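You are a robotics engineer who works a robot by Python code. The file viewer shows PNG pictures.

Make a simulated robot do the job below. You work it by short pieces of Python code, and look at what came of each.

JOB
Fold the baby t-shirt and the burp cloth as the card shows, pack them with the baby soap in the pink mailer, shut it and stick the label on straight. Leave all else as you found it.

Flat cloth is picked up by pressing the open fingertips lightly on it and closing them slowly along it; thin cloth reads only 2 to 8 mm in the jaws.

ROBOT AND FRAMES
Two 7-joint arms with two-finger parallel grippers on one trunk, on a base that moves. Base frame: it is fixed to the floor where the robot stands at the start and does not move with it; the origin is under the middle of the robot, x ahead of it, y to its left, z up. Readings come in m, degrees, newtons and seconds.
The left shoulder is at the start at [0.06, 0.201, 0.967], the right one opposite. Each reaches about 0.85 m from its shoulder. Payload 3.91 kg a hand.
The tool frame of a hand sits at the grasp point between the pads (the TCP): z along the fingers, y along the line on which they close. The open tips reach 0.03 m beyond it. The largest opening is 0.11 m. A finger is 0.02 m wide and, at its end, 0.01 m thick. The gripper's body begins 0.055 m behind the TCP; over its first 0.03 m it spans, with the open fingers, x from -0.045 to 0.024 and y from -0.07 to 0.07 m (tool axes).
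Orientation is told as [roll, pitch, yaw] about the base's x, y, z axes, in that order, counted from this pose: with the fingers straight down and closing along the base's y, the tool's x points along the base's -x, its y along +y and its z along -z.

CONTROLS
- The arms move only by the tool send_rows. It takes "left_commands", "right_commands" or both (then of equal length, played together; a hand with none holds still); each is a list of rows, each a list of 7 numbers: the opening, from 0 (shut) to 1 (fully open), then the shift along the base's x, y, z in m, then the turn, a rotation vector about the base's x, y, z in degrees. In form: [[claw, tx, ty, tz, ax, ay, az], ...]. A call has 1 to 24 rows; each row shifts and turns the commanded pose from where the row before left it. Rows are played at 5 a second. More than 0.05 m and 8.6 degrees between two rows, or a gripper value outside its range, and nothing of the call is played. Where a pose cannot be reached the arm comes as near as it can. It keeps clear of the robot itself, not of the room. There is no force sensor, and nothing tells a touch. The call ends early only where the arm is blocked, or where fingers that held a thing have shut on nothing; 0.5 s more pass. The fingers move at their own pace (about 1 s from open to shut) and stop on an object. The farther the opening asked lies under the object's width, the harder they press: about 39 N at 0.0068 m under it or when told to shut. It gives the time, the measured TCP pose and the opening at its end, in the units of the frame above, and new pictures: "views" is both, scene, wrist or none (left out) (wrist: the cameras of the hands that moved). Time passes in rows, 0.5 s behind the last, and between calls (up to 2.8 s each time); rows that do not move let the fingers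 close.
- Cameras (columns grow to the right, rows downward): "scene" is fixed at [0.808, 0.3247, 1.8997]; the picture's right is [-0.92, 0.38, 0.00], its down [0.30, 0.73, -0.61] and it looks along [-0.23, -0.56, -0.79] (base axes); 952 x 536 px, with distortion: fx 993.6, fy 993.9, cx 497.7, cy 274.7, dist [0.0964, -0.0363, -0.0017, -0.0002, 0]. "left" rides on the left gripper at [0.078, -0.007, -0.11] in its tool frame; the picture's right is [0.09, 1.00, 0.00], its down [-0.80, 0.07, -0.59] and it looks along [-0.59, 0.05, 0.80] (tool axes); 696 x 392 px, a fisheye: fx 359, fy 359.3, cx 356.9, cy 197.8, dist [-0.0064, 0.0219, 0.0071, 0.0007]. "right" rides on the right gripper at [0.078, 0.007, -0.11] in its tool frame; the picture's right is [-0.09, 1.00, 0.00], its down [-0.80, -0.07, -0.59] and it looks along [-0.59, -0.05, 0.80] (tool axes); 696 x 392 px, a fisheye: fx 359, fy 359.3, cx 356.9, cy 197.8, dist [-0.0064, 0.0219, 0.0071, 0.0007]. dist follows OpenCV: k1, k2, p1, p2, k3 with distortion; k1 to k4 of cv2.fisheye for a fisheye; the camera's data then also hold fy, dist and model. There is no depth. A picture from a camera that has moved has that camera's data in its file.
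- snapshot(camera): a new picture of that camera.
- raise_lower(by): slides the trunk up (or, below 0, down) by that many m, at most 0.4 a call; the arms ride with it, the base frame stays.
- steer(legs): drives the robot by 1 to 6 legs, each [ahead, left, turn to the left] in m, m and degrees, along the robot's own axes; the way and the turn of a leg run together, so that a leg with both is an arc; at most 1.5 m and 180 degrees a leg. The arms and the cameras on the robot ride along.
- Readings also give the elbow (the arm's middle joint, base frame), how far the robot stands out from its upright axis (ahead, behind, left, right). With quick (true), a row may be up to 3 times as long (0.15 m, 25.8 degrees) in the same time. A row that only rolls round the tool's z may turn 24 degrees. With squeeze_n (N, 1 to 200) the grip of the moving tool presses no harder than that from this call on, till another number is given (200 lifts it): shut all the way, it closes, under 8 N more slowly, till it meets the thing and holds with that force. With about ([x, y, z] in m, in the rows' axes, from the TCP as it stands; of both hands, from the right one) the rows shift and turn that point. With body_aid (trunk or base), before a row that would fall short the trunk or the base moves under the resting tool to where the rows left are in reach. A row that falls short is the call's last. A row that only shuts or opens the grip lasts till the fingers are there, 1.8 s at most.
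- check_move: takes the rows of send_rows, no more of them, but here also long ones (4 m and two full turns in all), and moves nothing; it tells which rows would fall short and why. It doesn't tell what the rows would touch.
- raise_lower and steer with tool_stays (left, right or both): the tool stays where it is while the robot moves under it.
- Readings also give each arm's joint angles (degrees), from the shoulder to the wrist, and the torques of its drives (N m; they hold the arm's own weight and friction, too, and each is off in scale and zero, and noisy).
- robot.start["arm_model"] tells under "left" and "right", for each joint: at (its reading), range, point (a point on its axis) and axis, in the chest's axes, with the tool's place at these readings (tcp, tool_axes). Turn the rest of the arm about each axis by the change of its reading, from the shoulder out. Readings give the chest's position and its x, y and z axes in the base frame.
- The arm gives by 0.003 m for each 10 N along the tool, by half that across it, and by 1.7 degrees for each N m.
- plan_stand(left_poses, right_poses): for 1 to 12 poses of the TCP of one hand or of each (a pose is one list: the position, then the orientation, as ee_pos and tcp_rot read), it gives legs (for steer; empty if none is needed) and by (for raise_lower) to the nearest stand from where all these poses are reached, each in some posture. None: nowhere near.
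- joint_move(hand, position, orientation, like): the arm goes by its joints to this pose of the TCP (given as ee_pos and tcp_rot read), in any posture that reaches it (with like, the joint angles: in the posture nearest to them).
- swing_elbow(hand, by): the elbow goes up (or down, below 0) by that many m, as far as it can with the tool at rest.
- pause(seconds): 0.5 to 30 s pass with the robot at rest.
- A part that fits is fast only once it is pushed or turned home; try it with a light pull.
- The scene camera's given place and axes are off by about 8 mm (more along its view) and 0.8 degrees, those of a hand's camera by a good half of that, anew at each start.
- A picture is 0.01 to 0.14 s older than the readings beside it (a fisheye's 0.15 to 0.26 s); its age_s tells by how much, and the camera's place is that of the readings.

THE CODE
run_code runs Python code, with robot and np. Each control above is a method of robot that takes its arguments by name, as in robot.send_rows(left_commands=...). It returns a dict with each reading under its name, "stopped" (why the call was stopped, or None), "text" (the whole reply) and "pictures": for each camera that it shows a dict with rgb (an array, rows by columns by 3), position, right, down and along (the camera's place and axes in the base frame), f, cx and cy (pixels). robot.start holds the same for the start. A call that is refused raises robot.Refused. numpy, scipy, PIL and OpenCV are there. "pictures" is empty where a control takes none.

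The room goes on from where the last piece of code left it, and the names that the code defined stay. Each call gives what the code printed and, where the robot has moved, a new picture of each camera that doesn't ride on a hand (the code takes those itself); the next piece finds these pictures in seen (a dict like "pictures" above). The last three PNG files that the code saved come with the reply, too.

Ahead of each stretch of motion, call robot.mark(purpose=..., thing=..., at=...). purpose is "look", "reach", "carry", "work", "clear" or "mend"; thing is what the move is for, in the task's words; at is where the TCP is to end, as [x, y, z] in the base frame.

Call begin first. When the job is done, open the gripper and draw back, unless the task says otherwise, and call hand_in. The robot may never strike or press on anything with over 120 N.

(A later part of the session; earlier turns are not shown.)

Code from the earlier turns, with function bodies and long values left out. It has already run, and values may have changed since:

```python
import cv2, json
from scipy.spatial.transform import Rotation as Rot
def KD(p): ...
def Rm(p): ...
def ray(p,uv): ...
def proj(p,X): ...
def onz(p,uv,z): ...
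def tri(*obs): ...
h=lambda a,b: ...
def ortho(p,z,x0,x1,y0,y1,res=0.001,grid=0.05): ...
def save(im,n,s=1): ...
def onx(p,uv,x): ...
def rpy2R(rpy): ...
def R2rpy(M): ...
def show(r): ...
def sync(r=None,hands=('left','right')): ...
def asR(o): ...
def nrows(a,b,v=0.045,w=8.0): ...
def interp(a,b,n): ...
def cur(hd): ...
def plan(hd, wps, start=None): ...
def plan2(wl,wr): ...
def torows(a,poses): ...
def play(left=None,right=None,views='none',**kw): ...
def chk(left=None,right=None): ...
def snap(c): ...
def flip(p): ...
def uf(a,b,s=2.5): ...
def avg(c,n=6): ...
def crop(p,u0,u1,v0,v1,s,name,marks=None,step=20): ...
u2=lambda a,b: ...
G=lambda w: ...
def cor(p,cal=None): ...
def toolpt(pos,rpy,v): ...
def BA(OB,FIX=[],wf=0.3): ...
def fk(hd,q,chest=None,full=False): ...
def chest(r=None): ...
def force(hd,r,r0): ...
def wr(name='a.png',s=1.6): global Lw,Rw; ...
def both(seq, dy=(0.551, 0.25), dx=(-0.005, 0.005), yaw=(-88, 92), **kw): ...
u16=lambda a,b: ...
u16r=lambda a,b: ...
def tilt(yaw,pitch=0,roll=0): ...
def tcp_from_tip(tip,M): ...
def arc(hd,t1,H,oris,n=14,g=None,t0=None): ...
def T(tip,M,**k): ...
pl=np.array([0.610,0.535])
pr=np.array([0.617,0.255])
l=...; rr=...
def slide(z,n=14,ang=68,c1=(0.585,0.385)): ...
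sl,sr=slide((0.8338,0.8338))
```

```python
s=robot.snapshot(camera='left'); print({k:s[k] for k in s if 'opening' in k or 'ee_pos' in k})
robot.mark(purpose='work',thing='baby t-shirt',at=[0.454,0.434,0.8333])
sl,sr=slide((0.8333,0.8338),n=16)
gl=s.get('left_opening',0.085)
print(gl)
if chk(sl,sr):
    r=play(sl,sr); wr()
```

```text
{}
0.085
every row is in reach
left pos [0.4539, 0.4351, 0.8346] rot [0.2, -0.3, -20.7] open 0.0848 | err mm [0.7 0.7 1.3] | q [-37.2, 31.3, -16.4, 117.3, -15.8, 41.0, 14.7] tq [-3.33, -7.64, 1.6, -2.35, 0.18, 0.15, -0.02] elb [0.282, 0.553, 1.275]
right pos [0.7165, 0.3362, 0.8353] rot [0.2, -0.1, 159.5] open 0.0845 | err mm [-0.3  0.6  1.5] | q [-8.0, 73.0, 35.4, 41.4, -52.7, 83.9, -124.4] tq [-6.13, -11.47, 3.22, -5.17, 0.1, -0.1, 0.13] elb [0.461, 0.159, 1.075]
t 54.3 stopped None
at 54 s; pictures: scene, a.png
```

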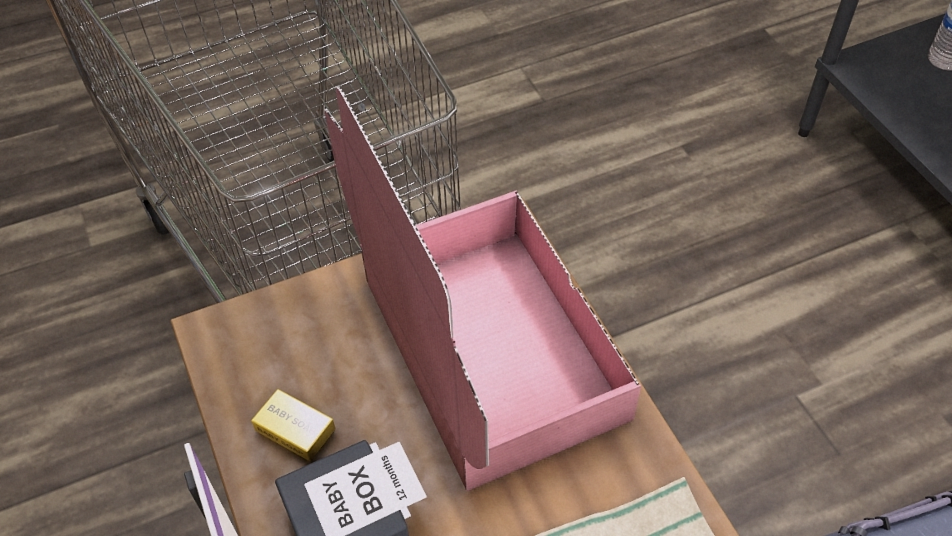

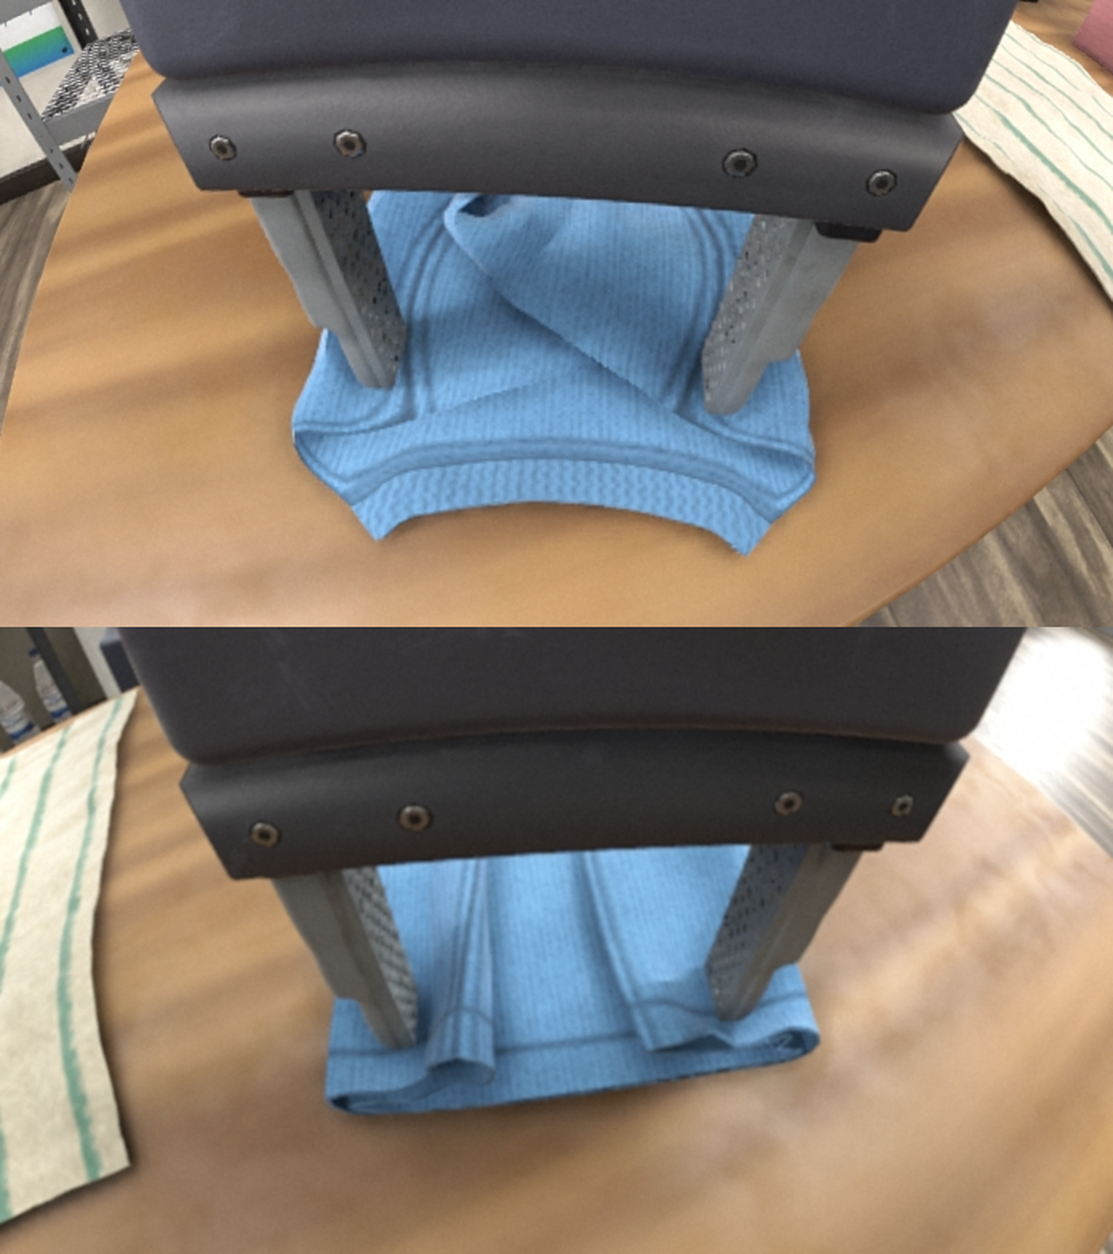

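```python
def ortho2(p,z,org,ang,a0,a1,b0,b1,res=0.0004,grid=0.02):
    A=np.array([np.cos(np.radians(ang)),np.sin(np.radians(ang))]);B=np.array([-A[1],A[0]])
    as_=np.arange(a1,a0,-res);bs=np.arange(b1,b0,-res);Ag,Bg=np.meshgrid(as_,bs,indexing='ij')
    XY=np.array(org)+Ag.reshape(-1,1)*A+Bg.reshape(-1,1)*B
    u=proj(p,np.c_[XY,np.full(len(XY),z)]).reshape(Ag.shape+(2,)).astype(np.float32)
    im=cv2.remap(p['rgb'],u[...,0],u[...,1],cv2.INTER_CUBIC); o=im.copy()
    for x in np.arange(np.ceil(a0/grid)*grid,a1,grid):
        r=int(round((a1-x)/res)); cv2.line(o,(0,r),(im.shape[1],r),(255,255,0),1)
        for t in(im,o): cv2.putText(t,f'{x:.2f}',(2,r-2),0,0.4,(255,0,0),1)
    for y in np.arange(np.ceil(b0/grid)*grid,b1,grid):
        c=int(round((b1-y)/res)); cv2.line(o,(c,0),(c,im.shape[0]),(255,255,0),1)
        for t in(im,o): cv2.putText(t,f'{y:.2f}',(c+2,12),0,0.4,(255,0,0),1)
    return cv2.addWeighted(im,0.7,o,0.3,0)
ORG=np.array([0.4539,0.4351]);ANG=-20.6
save(np.vstack([ortho2(cor(Rw),0.807,ORG,ANG,0.2,0.34,-0.12,0.12,0.0003),ortho2(cor(Lw),0.807,ORG,ANG,-0.08,0.1,-0.12,0.12,0.0003)]),'b.png')
```

```text
at 54 s; pictures: b.png
```

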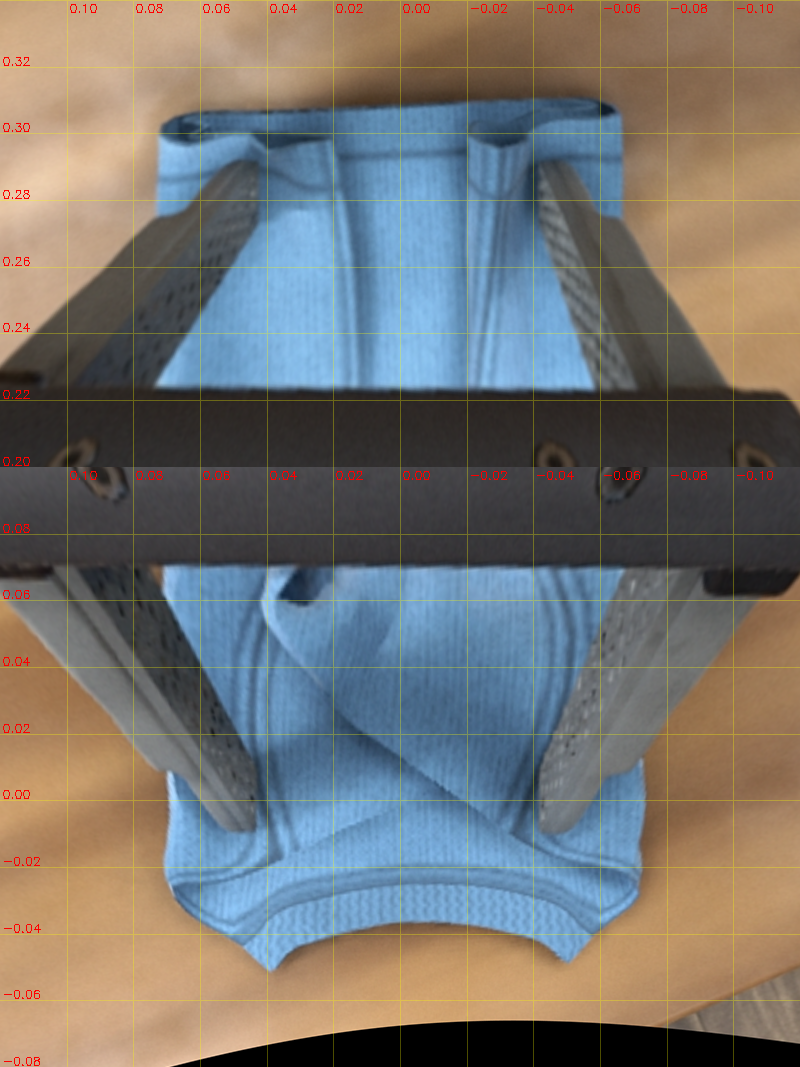

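```python
def frame(org,ang):
    A=np.array([np.cos(np.radians(ang)),np.sin(np.radians(ang)),0]);B=np.array([-A[1],A[0],0])
    return A,B,(lambda a,b,z: np.r_[org,0]+a*A+b*B+np.array([0,0,z]))
A_,B_,W=frame(ORG,ANG)
def ori(side,pitch=0,lean=14,A=None,B=None,ang=None):
    A=A_ if A is None else A; B=B_ if B is None else B; ang=ANG if ang is None else ang
    M=rpy2R([0,0,ang-90*side])
    return Rot.from_rotvec(B*np.radians(pitch)).as_matrix()@Rot.from_rotvec(-A*np.radians(lean*side)).as_matrix()@M
print(ori(1)[:,2],ori(1)[:,0],ori(-1)[:,2],ori(-1)[:,0])
robot.mark(purpose='reach',thing='baby t-shirt',at=list(tcp_from_tip(W(-0.016,0.048,0.83),ori(1,-3))))
pL,ML,_=cur('left');pR,MR,_=cur('right')
l,rr=plan2([dict(p=pL+[0,0,0.035],n=2),T(W(-0.016,0.048,0.835),ori(1,-3),g=G(0.04)),T(W(-0.016,0.048,0.825),ori(1,-3),n=2)],
           [dict(p=pR+[0,0,0.04],n=2),T(W(-0.016,-0.062,0.85),ori(-1,-3),g=G(0.04)),T(W(-0.016,-0.050,0.825),ori(-1,-3),n=2)])
if chk(l,rr):
    r=play(l,rr); wr()
```

```text
[-0.0851 -0.2265 -0.9703] [ 0.3414  0.9083 -0.2419] [ 0.0851  0.2265 -0.9703] [-0.3414 -0.9083 -0.2419]
every row is in reach
left pos [0.4564, 0.4938, 0.8539] rot [2.9, -13.8, -111.4] open 0.0397 | err mm [-0.5  0.8 -0.2] | q [-0.8, 21.1, 7.3, 118.6, -12.1, 44.1, -93.9] tq [-3.17, -9.1, 2.57, -4.23, 0.1, 0.04, 0.0] elb [0.264, 0.66, 1.263]
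right pos [0.4168, 0.3882, 0.8538] rot [-2.9, -14.1, 69.9] open 0.0405 | err mm [-0.6  0.5 -0.3] | q [-20.0, 33.9, 25.2, 120.0, -44.2, 36.5, 7.9] tq [-2.36, -6.29, 2.74, -6.03, 0.04, -0.22, 0.13] elb [0.318, 0.115, 1.252]
t 58.0 stopped None
at 58 s; pictures: scene, a.png
```

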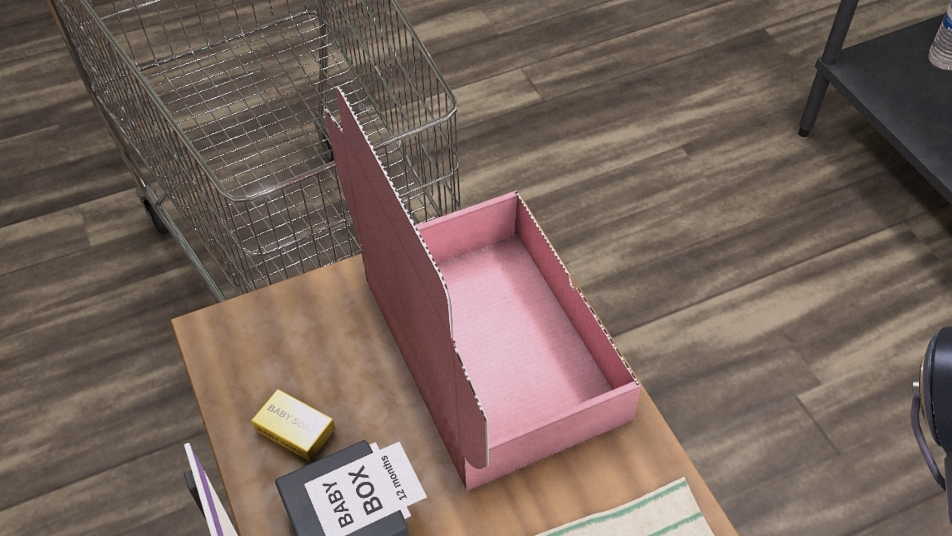

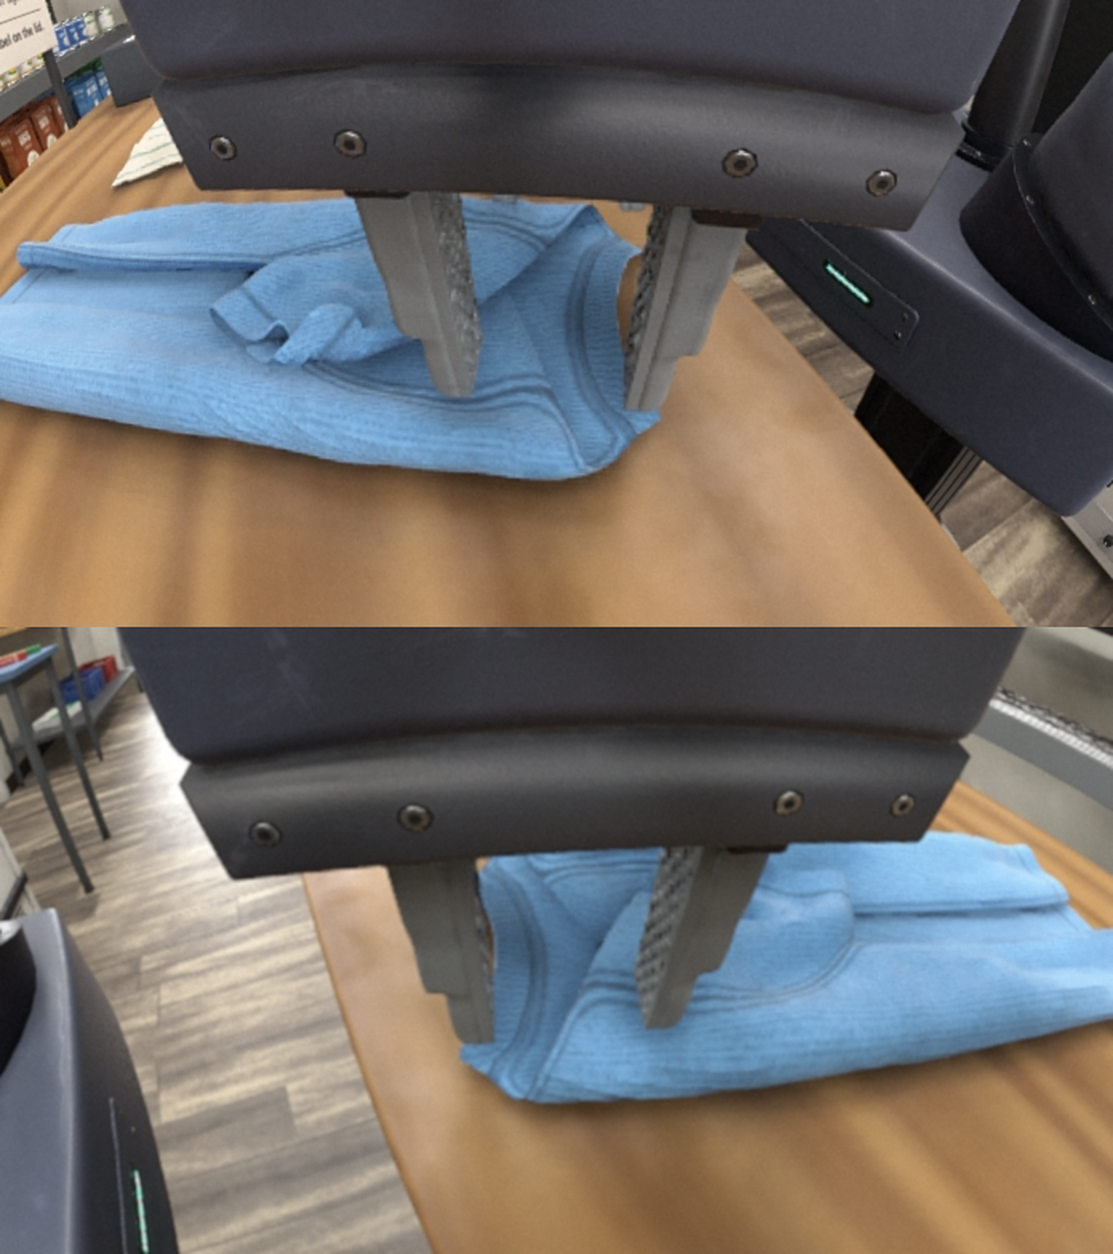

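```python
robot.mark(purpose='reach',thing='baby t-shirt',at=list(tcp_from_tip(W(-0.012,0.045,0.8048),ori(1,-3))))
l,rr=plan2([T(W(-0.012,0.045,0.813),ori(1,-3),n=2),T(W(-0.012,0.045,0.8046),ori(1,-3),n=3)],
           [T(W(-0.012,-0.050,0.813),ori(-1,-3),n=2),T(W(-0.012,-0.050,0.8046),ori(-1,-3),n=3)])
r=play(l,rr); wr()
```

```text
left pos [0.4594, 0.4892, 0.8344] rot [3.0, -13.8, -111.4] open 0.0397 | err mm [-0.2  0.4  0.7] | q [-0.9, 24.5, 6.6, 118.9, -13.3, 40.4, -93.0] tq [-2.9, -8.42, 2.22, -2.47, 0.03, 0.24, -0.03] elb [0.282, 0.657, 1.257]
right pos [0.4207, 0.3865, 0.8346] rot [-3.0, -14.2, 70.0] open 0.0405 | err mm [-0.4  0.2  0.9] | q [-20.7, 36.4, 22.3, 120.5, -47.5, 33.2, 9.8] tq [-2.94, -5.65, 1.9, -3.88, 0.04, -0.11, 0.22] elb [0.328, 0.124, 1.247]
t 59.5 stopped None
at 59 s; pictures: scene, a.png
```

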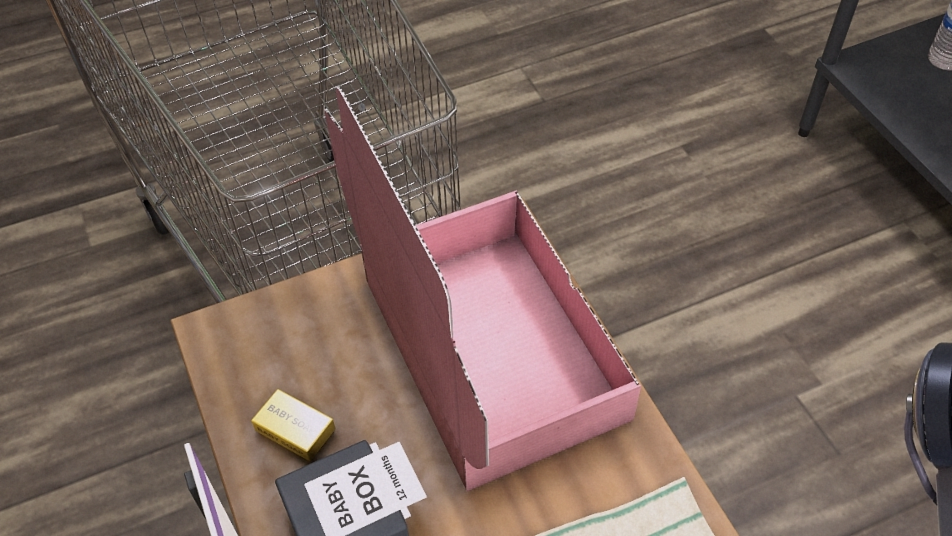

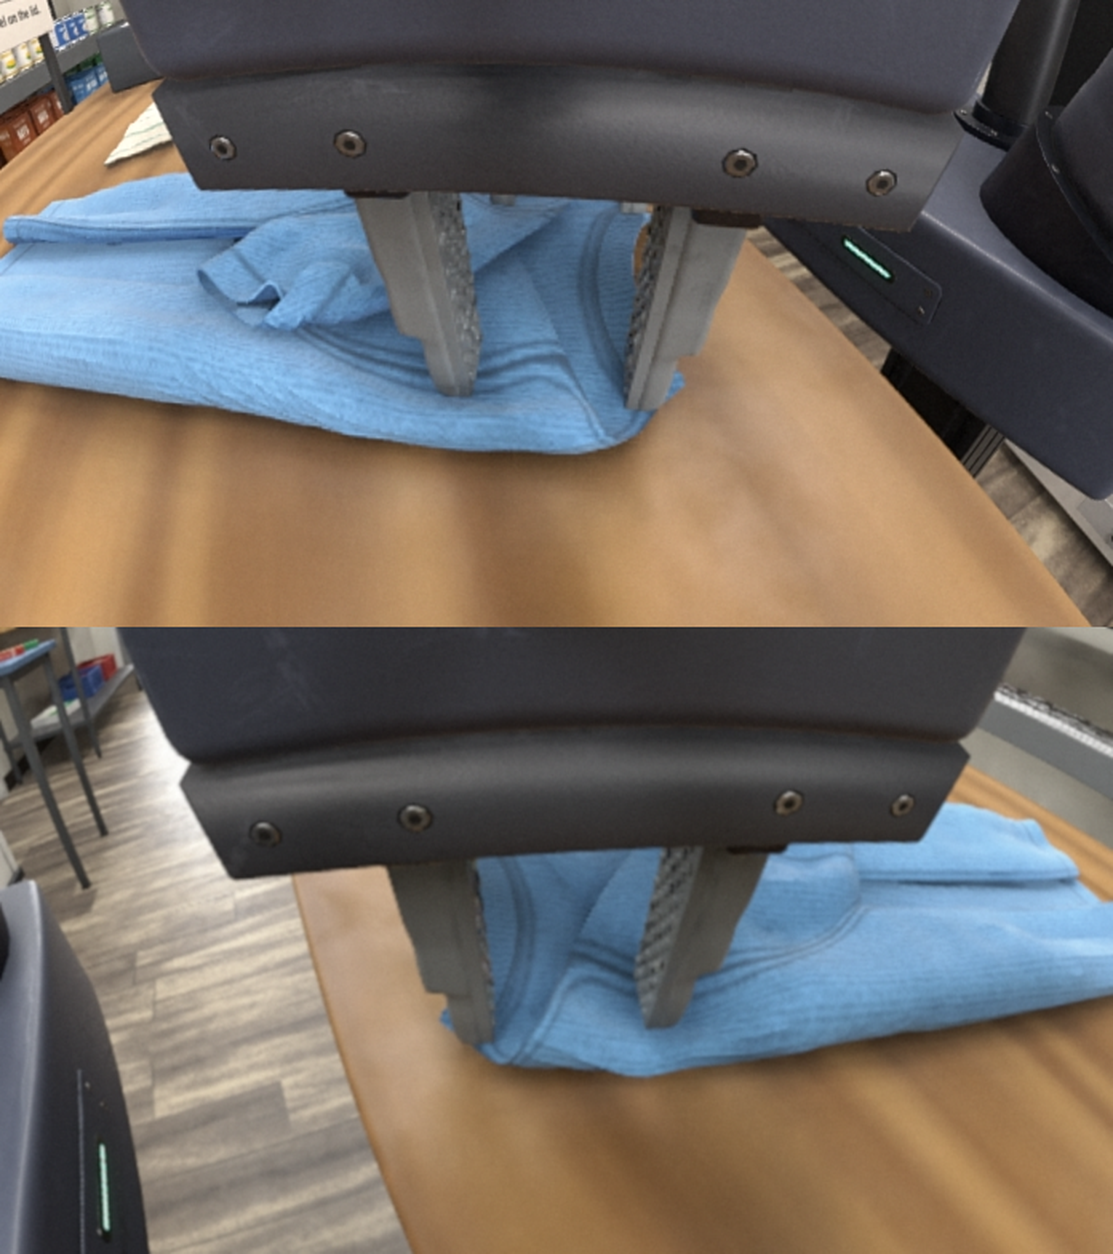

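```python
robot.mark(purpose='work',thing='baby t-shirt',at=list(tcp_from_tip(W(-0.017,0.045,0.804),ori(1,-3))))
l,rr=plan2([T(W(-0.012,0.045,0.8038),ori(1,-3)),T(W(-0.016,0.045,0.8038),ori(1,-3),g=G(0.014),n=7),T(W(-0.017,0.045,0.804),ori(1,-3),g=0),dict(n=3)],
           [T(W(-0.012,-0.050,0.8038),ori(-1,-3)),T(W(-0.016,-0.050,0.8038),ori(-1,-3),g=G(0.014),n=7),T(W(-0.017,-0.050,0.804),ori(-1,-3),g=0),dict(n=3)])
r=play(l,rr); wr()
```

```text
left pos [0.4556, 0.4906, 0.8347] rot [3.3, -14.0, -111.3] open 0.0046 | err mm [0.7 0.1 1.6] | q [-0.4, 23.7, 6.8, 119.8, -13.0, 39.9, -93.4] tq [-2.46, -7.96, 1.9, -2.1, -0.06, 0.34, -0.02] elb [0.278, 0.659, 1.258]
right pos [0.4167, 0.3888, 0.8349] rot [-3.6, -14.0, 69.9] open 0.0043 | err mm [0.3 0.8 1.8] | q [-22.3, 36.2, 21.7, 121.0, -48.1, 33.1, 11.7] tq [-2.4, -5.26, 1.98, -3.14, 0.13, 0.0, 0.16] elb [0.325, 0.128, 1.249]
t 64.3 stopped None
at 64 s; pictures: scene, a.png
```

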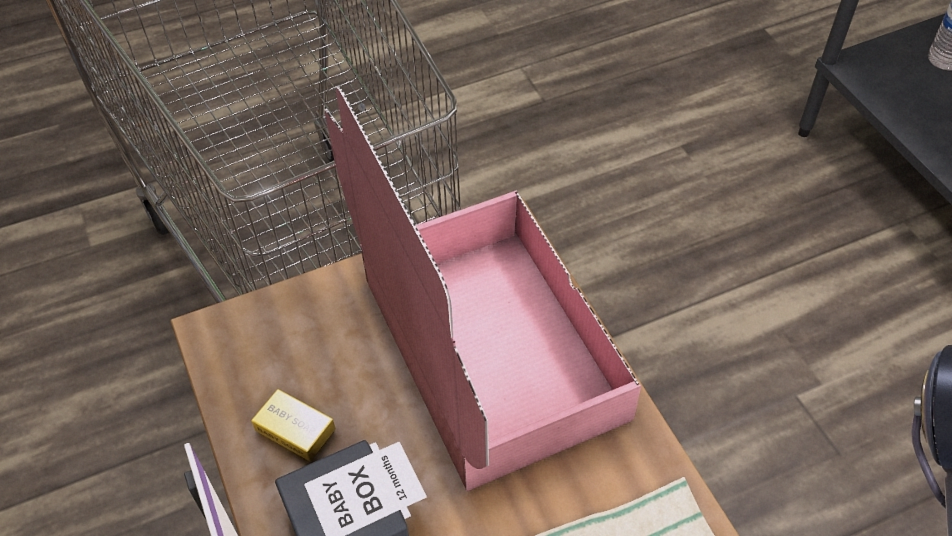

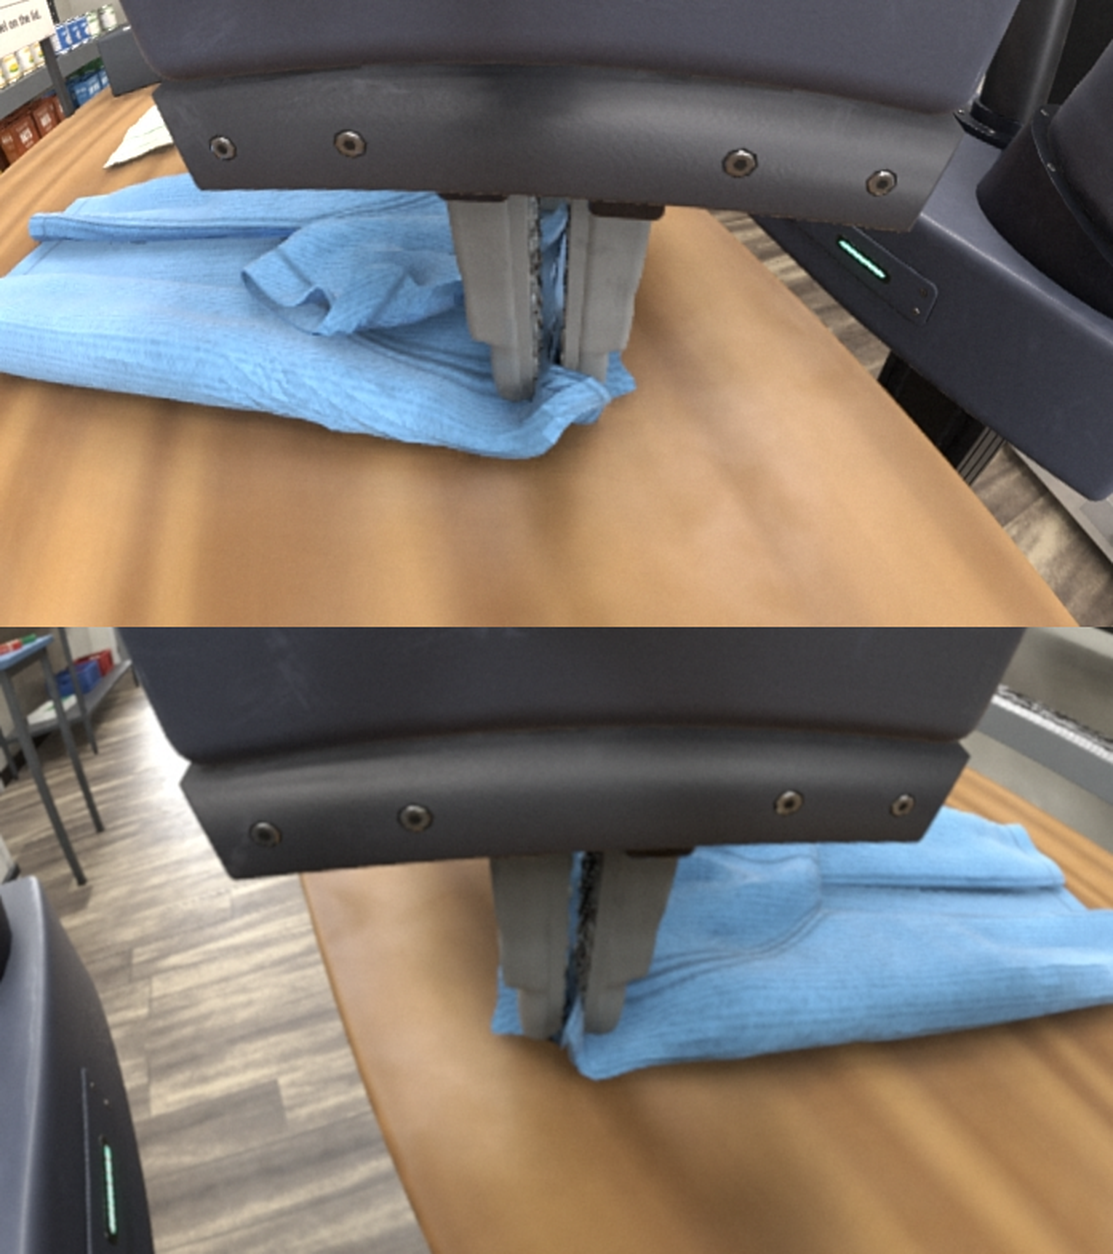

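```python
def seq2(seq,bl=0.045,br=-0.050,**k):
    return plan2([T(W(a,bl,z),ori(1,pt),**k) for a,z,pt in seq],[T(W(a,br,z),ori(-1,pt),**k) for a,z,pt in seq])
s1=[(-0.025,0.83,-3),(-0.06,0.875,-3),(-0.10,0.905,-3),(-0.095,0.92,-1),(-0.05,0.935,5),(0.0,0.935,14),(0.035,0.922,22)]
s2=[(0.08,0.885,33),(0.105,0.85,42),(0.116,0.83,45)]
l,rr=seq2(s1+s2,v=0.022); ok=chk(l,rr)
robot.mark(purpose='work',thing='baby t-shirt',at=list(tcp_from_tip(W(0.035,0.045,0.922),ori(1,22))))
if ok:
    l,rr=seq2(s1,v=0.022); r=play(l,rr); wr()
    save(np.hstack([ortho2(cor(Lw),0.808,ORG,ANG,-0.08,0.26,-0.12,0.12,0.0004),ortho2(cor(Rw),0.808,ORG,ANG,-0.08,0.26,-0.12,0.12,0.0004)]),'b.png')
```

```text
left hand would fall short: row 23, 24 (row 23: joint 6 at its end (1 is at the shoulder); short by 0.008 m and 1.0 degrees; the last pose is in reach with the trunk moved by 0.05 m; with body_aid the robot looks for a place from which the rows are in reach)
at 64 s; pictures: scene
```

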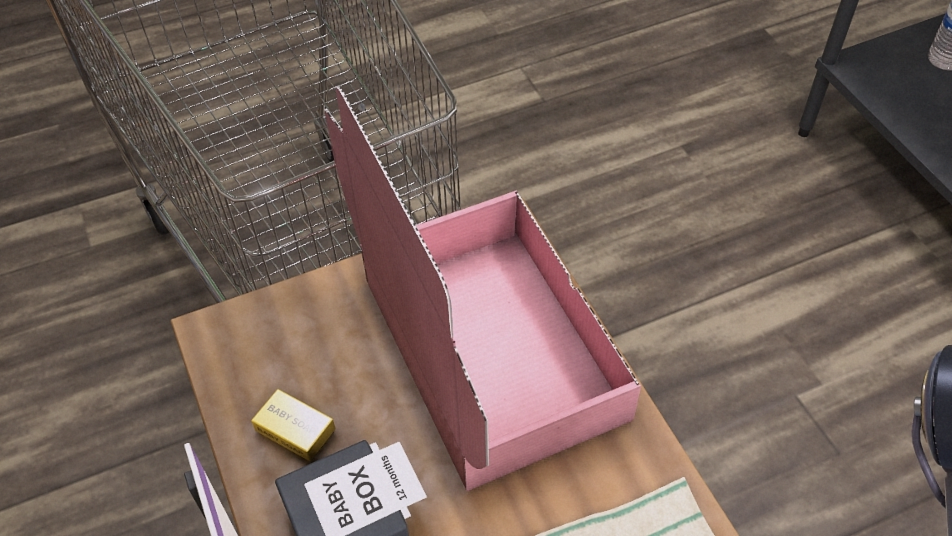

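```python
s1=[(-0.025,0.83,-3),(-0.06,0.875,-3),(-0.10,0.905,-3),(-0.095,0.92,-1),(-0.05,0.935,5),(0.0,0.935,12),(0.035,0.922,19)]
s2=[(0.08,0.885,28),(0.105,0.85,35),(0.116,0.83,37)]
l,rr=seq2(s1+s2,v=0.022); ok=chk(l,rr)
if ok:
    l,rr=seq2(s1,v=0.022); r=play(l,rr); wr()
    save(np.hstack([ortho2(cor(Lw),0.808,ORG,ANG,-0.08,0.26,-0.12,0.12,0.0004),ortho2(cor(Rw),0.808,ORG,ANG,-0.08,0.26,-0.12,0.12,0.0004)]),'b.png')
```

```text
every row is in reach
left pos [0.5138, 0.4682, 0.9487] rot [-19.6, -13.1, -105.9] open 0.0043 | err mm [-0.1 -0.2 -0.8] | q [-8.4, 33.5, 9.1, 84.1, -9.9, 88.1, -84.3] tq [-4.36, -12.87, 2.82, -4.97, 0.06, 0.44, -0.01] elb [0.327, 0.624, 1.241]
right pos [0.4755, 0.3658, 0.9494] rot [19.5, -13.0, 64.7] open 0.0041 | err mm [ 0.1 -0.1 -0.1] | q [-1.7, 34.9, 36.8, 95.3, -14.4, 66.6, -22.9] tq [-3.85, -7.62, 3.66, -6.35, 0.34, 0.05, 0.22] elb [0.334, 0.061, 1.229]
t 68.2 stopped None
at 68 s; pictures: scene, a.png, b.png
```

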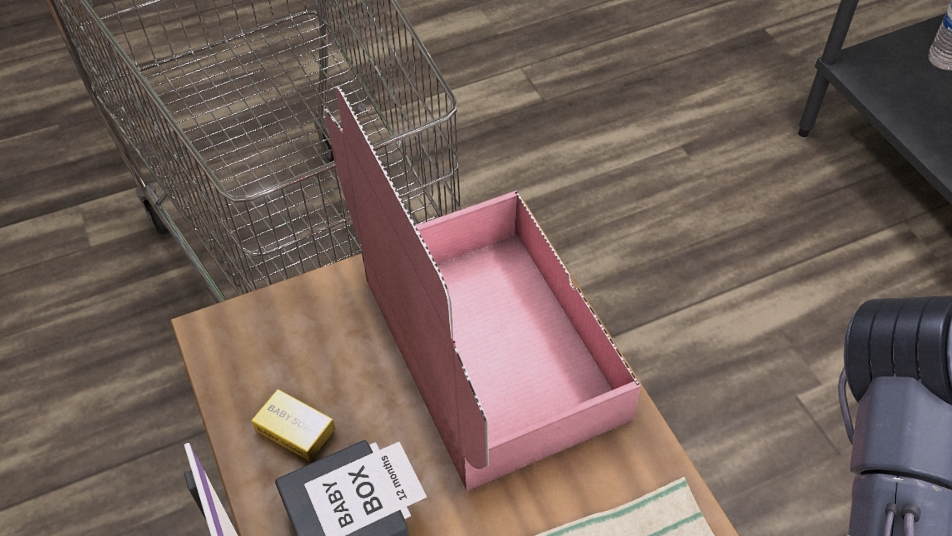

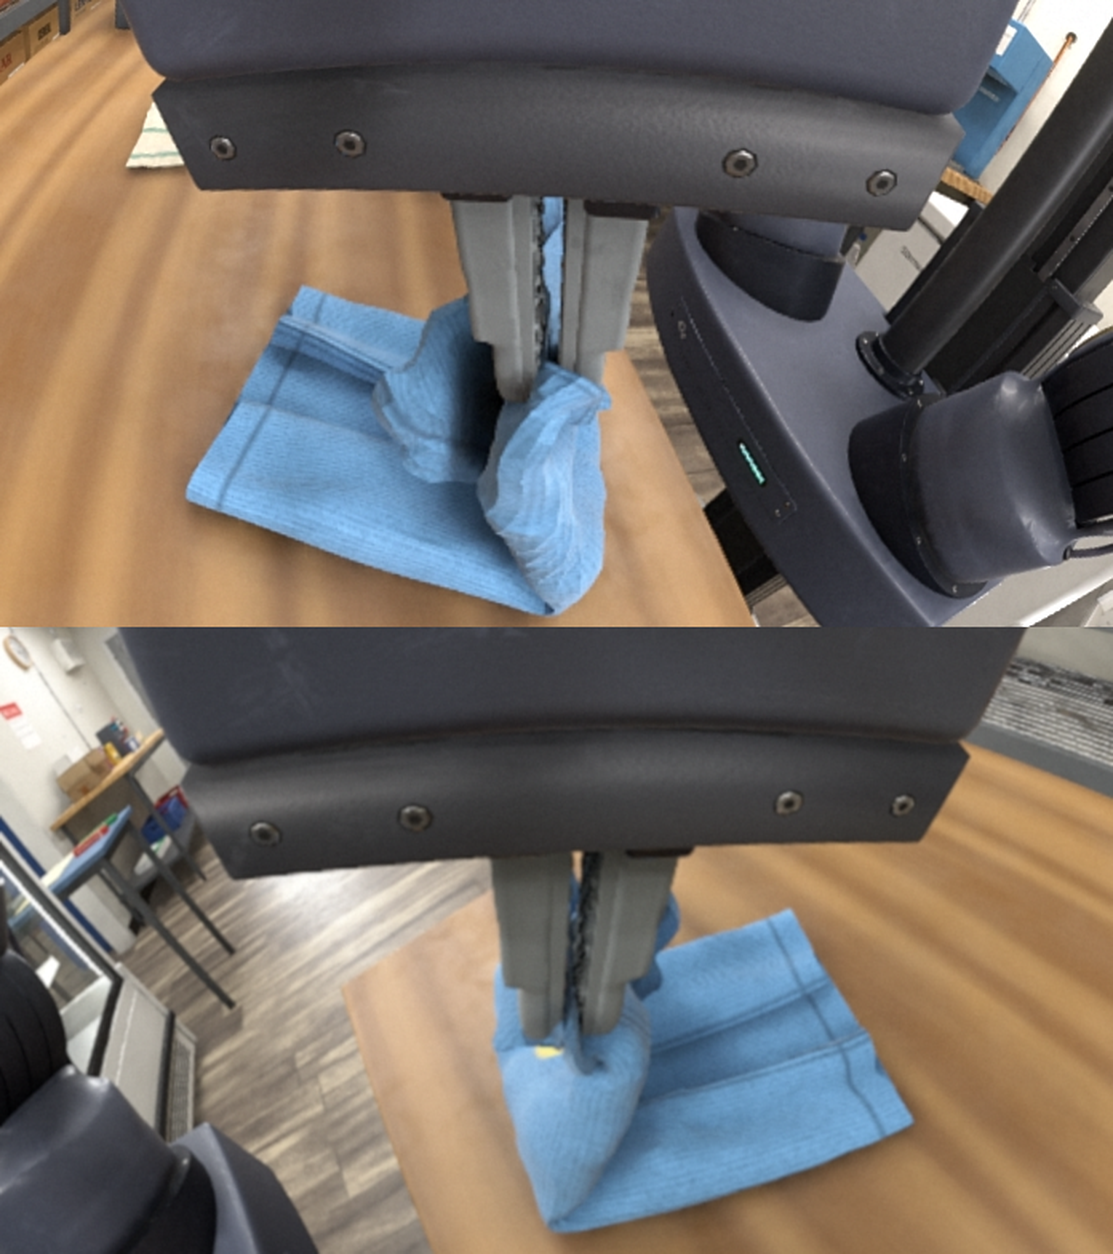

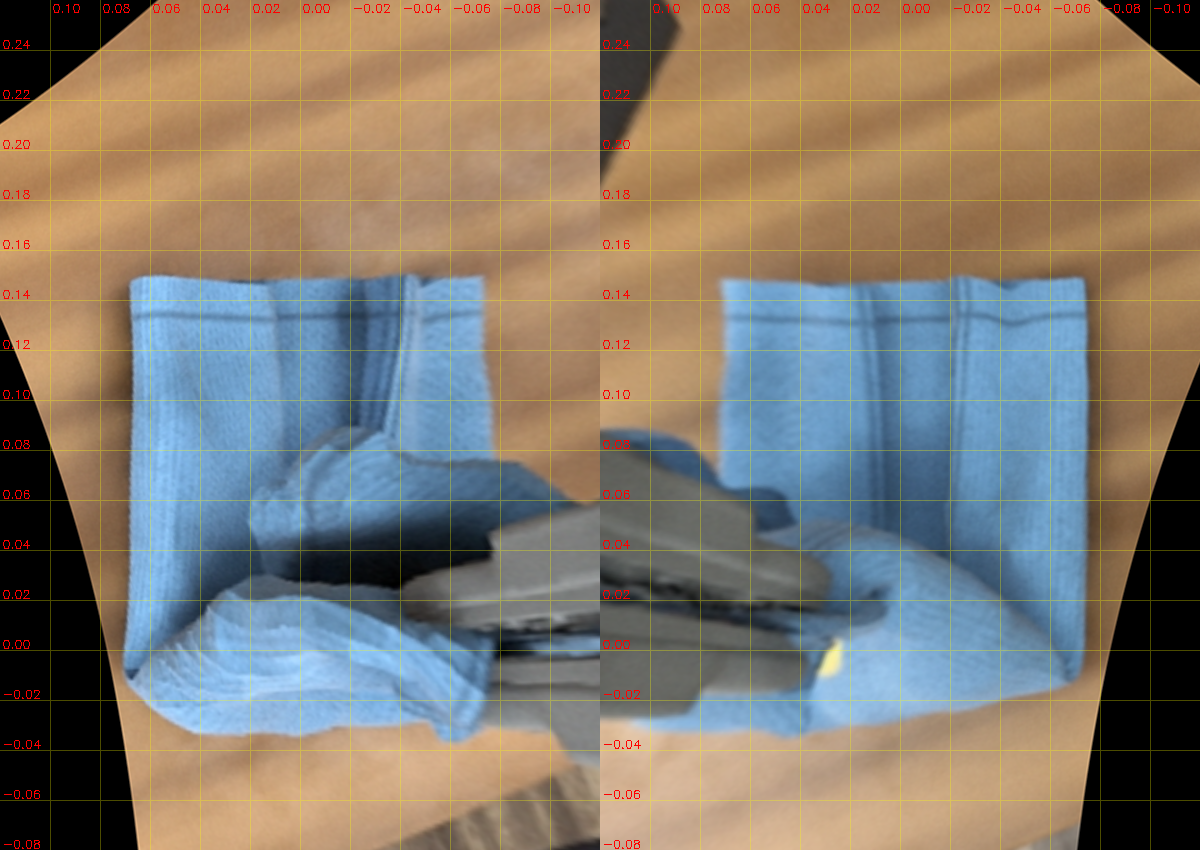

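```python
s2=[(0.068,0.892,27),(0.091,0.858,35),(0.102,0.833,39)]
robot.mark(purpose='work',thing='baby t-shirt',at=list(tcp_from_tip(W(0.102,0.047,0.833),ori(1,39))))
l,rr=seq2(s2,bl=0.047,br=-0.049,v=0.014)
if chk(l,rr):
    r=play(l,rr); wr()
    save(np.hstack([ortho2(cor(Lw),0.812,ORG,ANG,-0.08,0.22,-0.12,0.12,0.0004),ortho2(cor(Rw),0.812,ORG,ANG,-0.08,0.22,-0.12,0.12,0.0004)]),'b.png')
```

```text
every row is in reach
left pos [0.5854, 0.4438, 0.8555] rot [-39.8, -10.9, -101.5] open 0.0043 | err mm [-0.2  0.2 -0.1] | q [-8.8, 65.1, 5.9, 51.1, -10.7, 108.1, -83.5] tq [-6.1, -18.38, 2.38, -4.41, 0.04, 0.75, 0.0] elb [0.445, 0.558, 1.117]
right pos [0.5468, 0.3402, 0.8562] rot [39.7, -10.8, 60.5] open 0.0041 | err mm [0.1 0.1 0.6] | q [6.3, 57.7, 33.1, 75.4, -10.1, 78.2, -35.6] tq [-4.47, -10.46, 4.17, -4.4, 0.49, 0.59, 0.14] elb [0.424, 0.059, 1.126]
t 70.8 stopped None
at 71 s; pictures: scene, a.png, b.png
```

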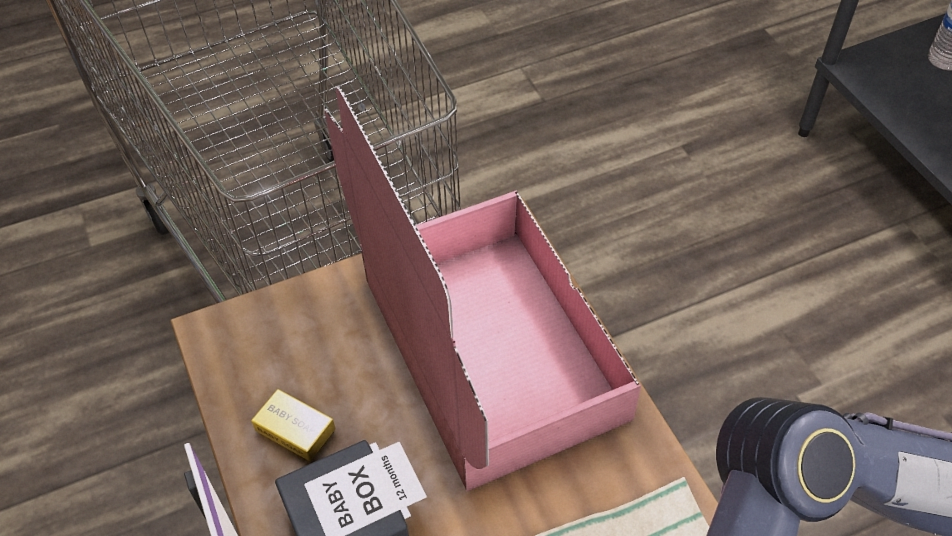

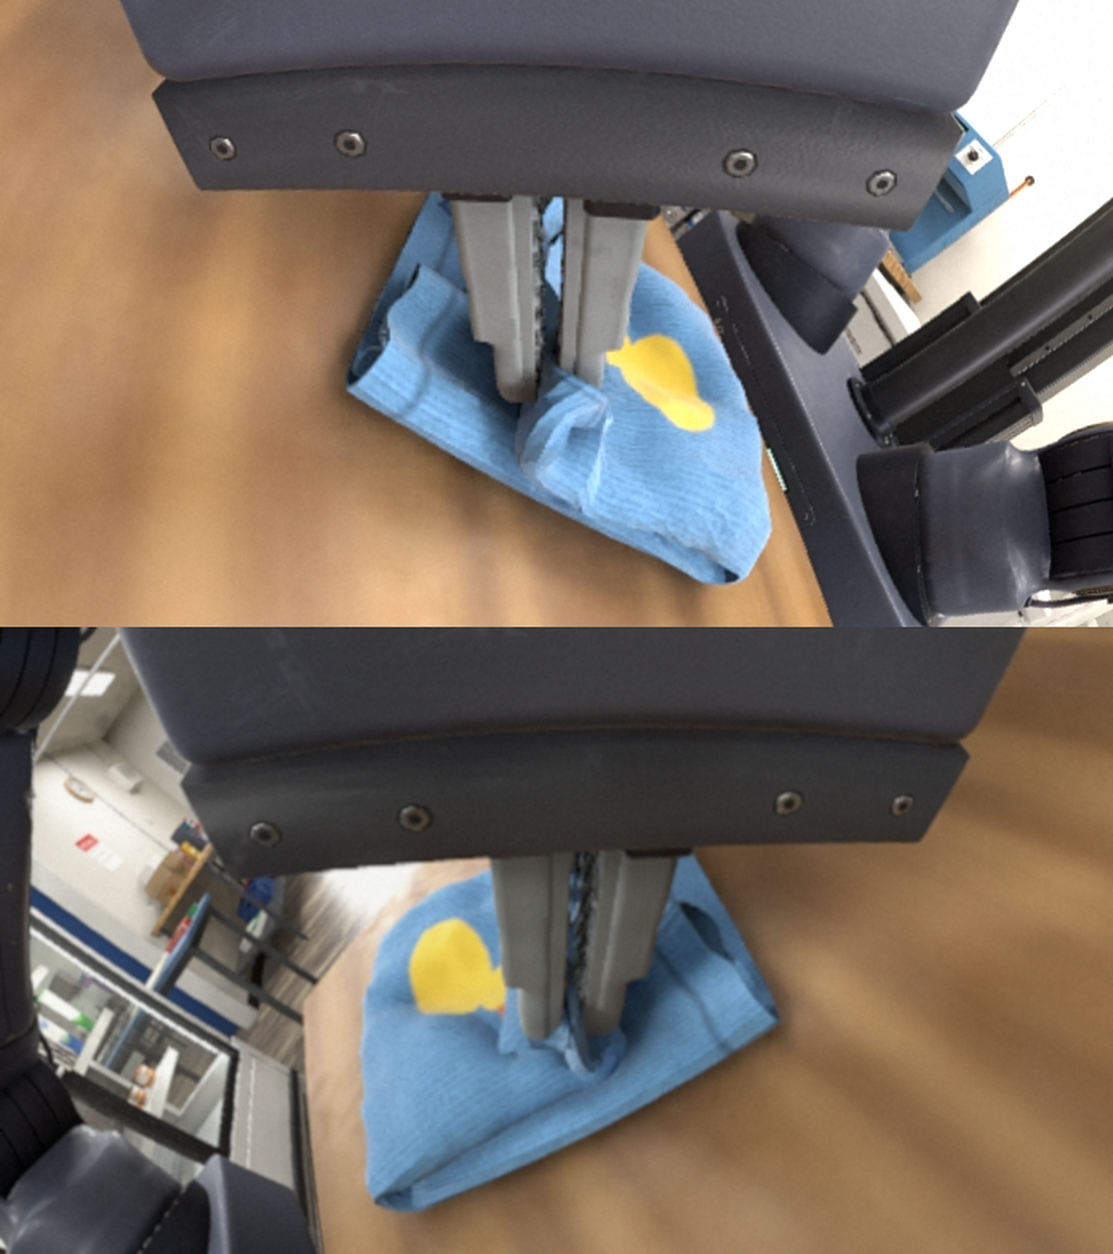

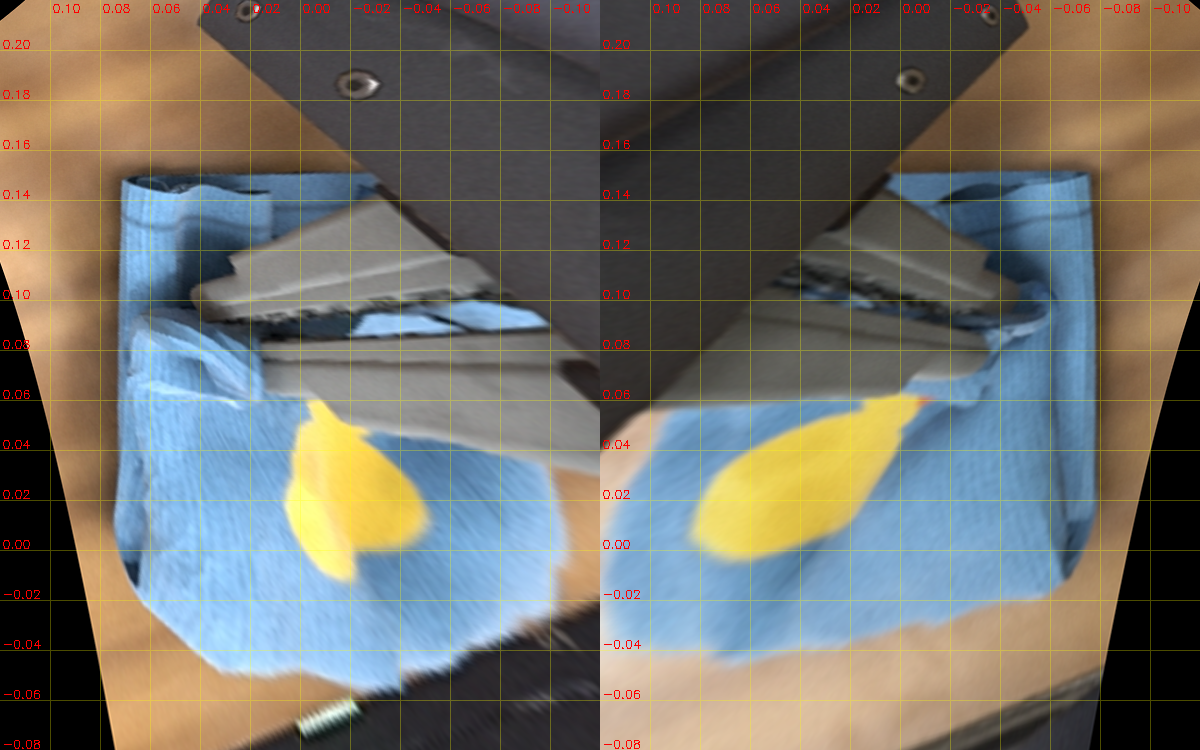

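```python
def loc(X): return np.array([(X[:2]-ORG)@A_[:2],(X[:2]-ORG)@B_[:2],X[2]])
def ymask(p):
    a=p['rgb'].astype(int); m=(a[...,0]>170)&(a[...,1]>150)&(a[...,0]-a[...,2]>90)&(abs(a[...,0]-a[...,1])<45); v,u=np.nonzero(m); return (u.mean(),v.mean())
X,e=tri((cor(Lw),ymask(Lw)),(cor(Rw),ymask(Rw))); print(loc(X),e)
print(loc(onz(cor(Lw),u16(738,580),0.808)),loc(onz(cor(Rw),u16r(380,1203),0.808)))
save(np.vstack([flip(Lw)[120:380,200:500],flip(Rw)[130:390,210:510]]),'a.png',3)
```

```text
[0.0612 0.0196 0.8076] [0.024, 0.024]
[-0.0202  0.0639  0.808 ] [-0.0133 -0.0654  0.808 ]
at 71 s; pictures: a.png
```

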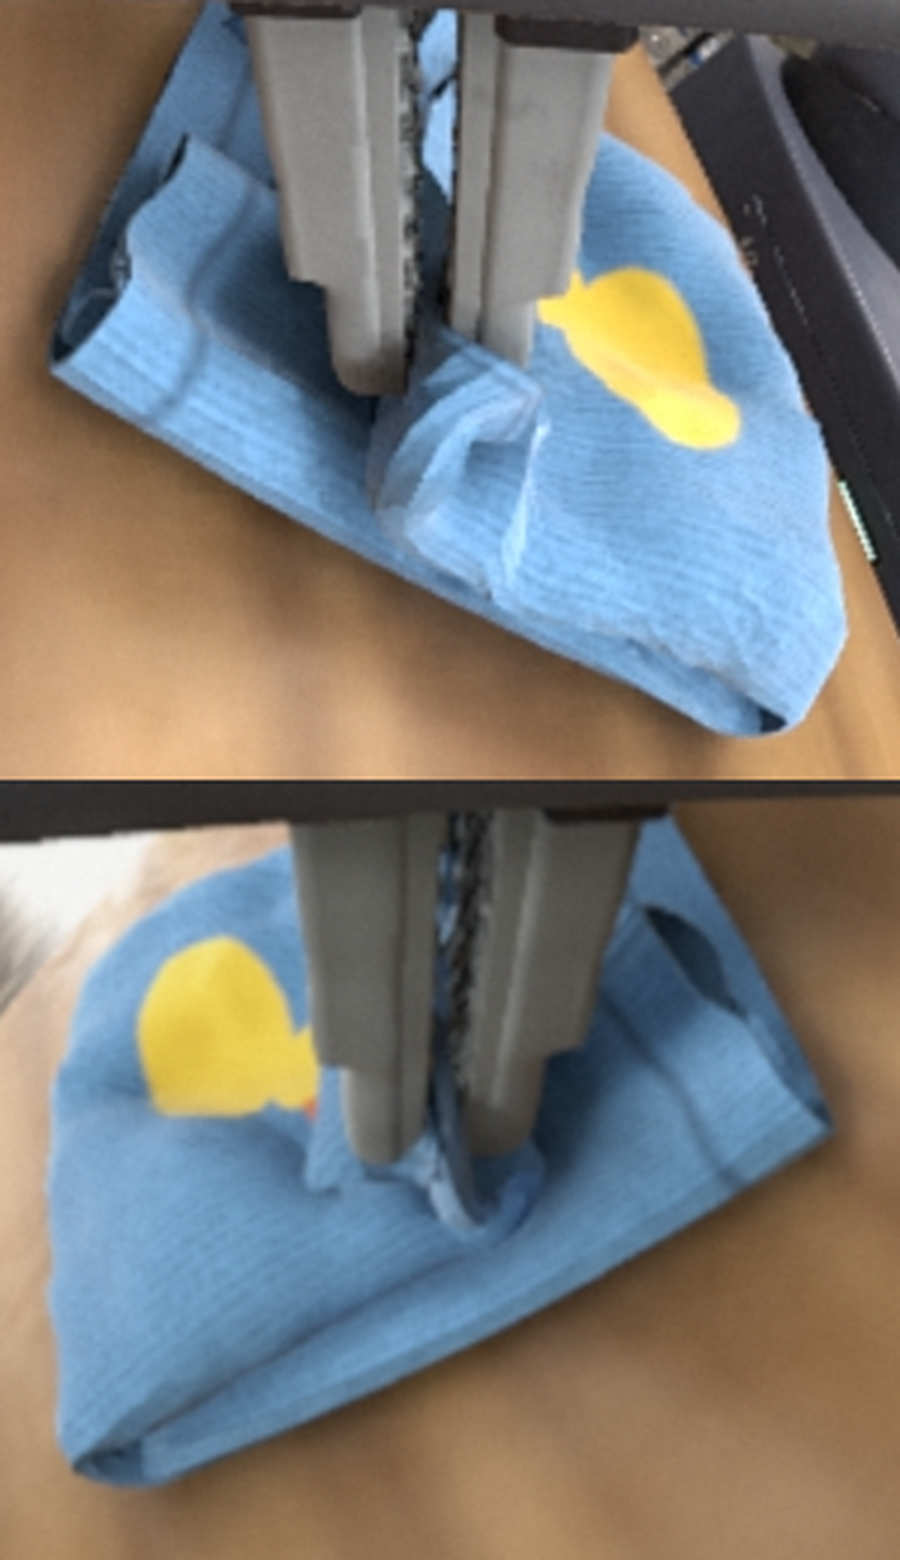

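```python
robot.mark(purpose='clear',thing='baby t-shirt',at=list(tcp_from_tip(W(0.10,0.07,0.94),ori(1,0))))
def sw(side,b):
    return [T(W(0.108,b,0.838),ori(side,35),g=G(0.03),n=3),T(W(0.125,b,0.835),ori(side,22),n=3),T(W(0.155,b,0.830),ori(side,8),n=4),T(W(0.18,b,0.831),ori(side,0),n=3),T(W(0.185,b,0.865),ori(side,0),n=2),T(W(0.10,b+0.02*side,0.94),ori(side,0,8),g=G(0.05))]
l,rr=plan2(sw(1,0.047),sw(-1,-0.049))
if chk(l,rr):
    r=play(l,rr); wr()
    save(np.hstack([ortho2(cor(Lw),0.815,ORG,ANG,-0.08,0.22,-0.12,0.12,0.0004),ortho2(cor(Rw),0.815,ORG,ANG,-0.08,0.22,-0.12,0.12,0.0004)]),'b.png')
```

```text
every row is in reach
left pos [0.5736, 0.4666, 0.9687] rot [-0.2, -8.3, -110.8] open 0.0502 | err mm [ 1.1  0.1 -1. ] | q [-9.1, 30.4, 10.1, 82.4, -16.4, 75.0, -86.7] tq [-4.49, -12.53, 3.28, -5.67, 0.1, 0.19, -0.02] elb [0.311, 0.628, 1.25]
right pos [0.5221, 0.3319, 0.9698] rot [-0.3, -7.9, 69.3] open 0.05 | err mm [0.3 0.5 0.1] | q [-11.3, 30.1, 26.9, 92.6, -27.5, 67.7, -22.2] tq [-2.95, -7.24, 3.17, -7.49, 0.18, 0.01, 0.13] elb [0.306, 0.081, 1.253]
t 74.9 stopped None
at 75 s; pictures: scene, a.png, b.png
```

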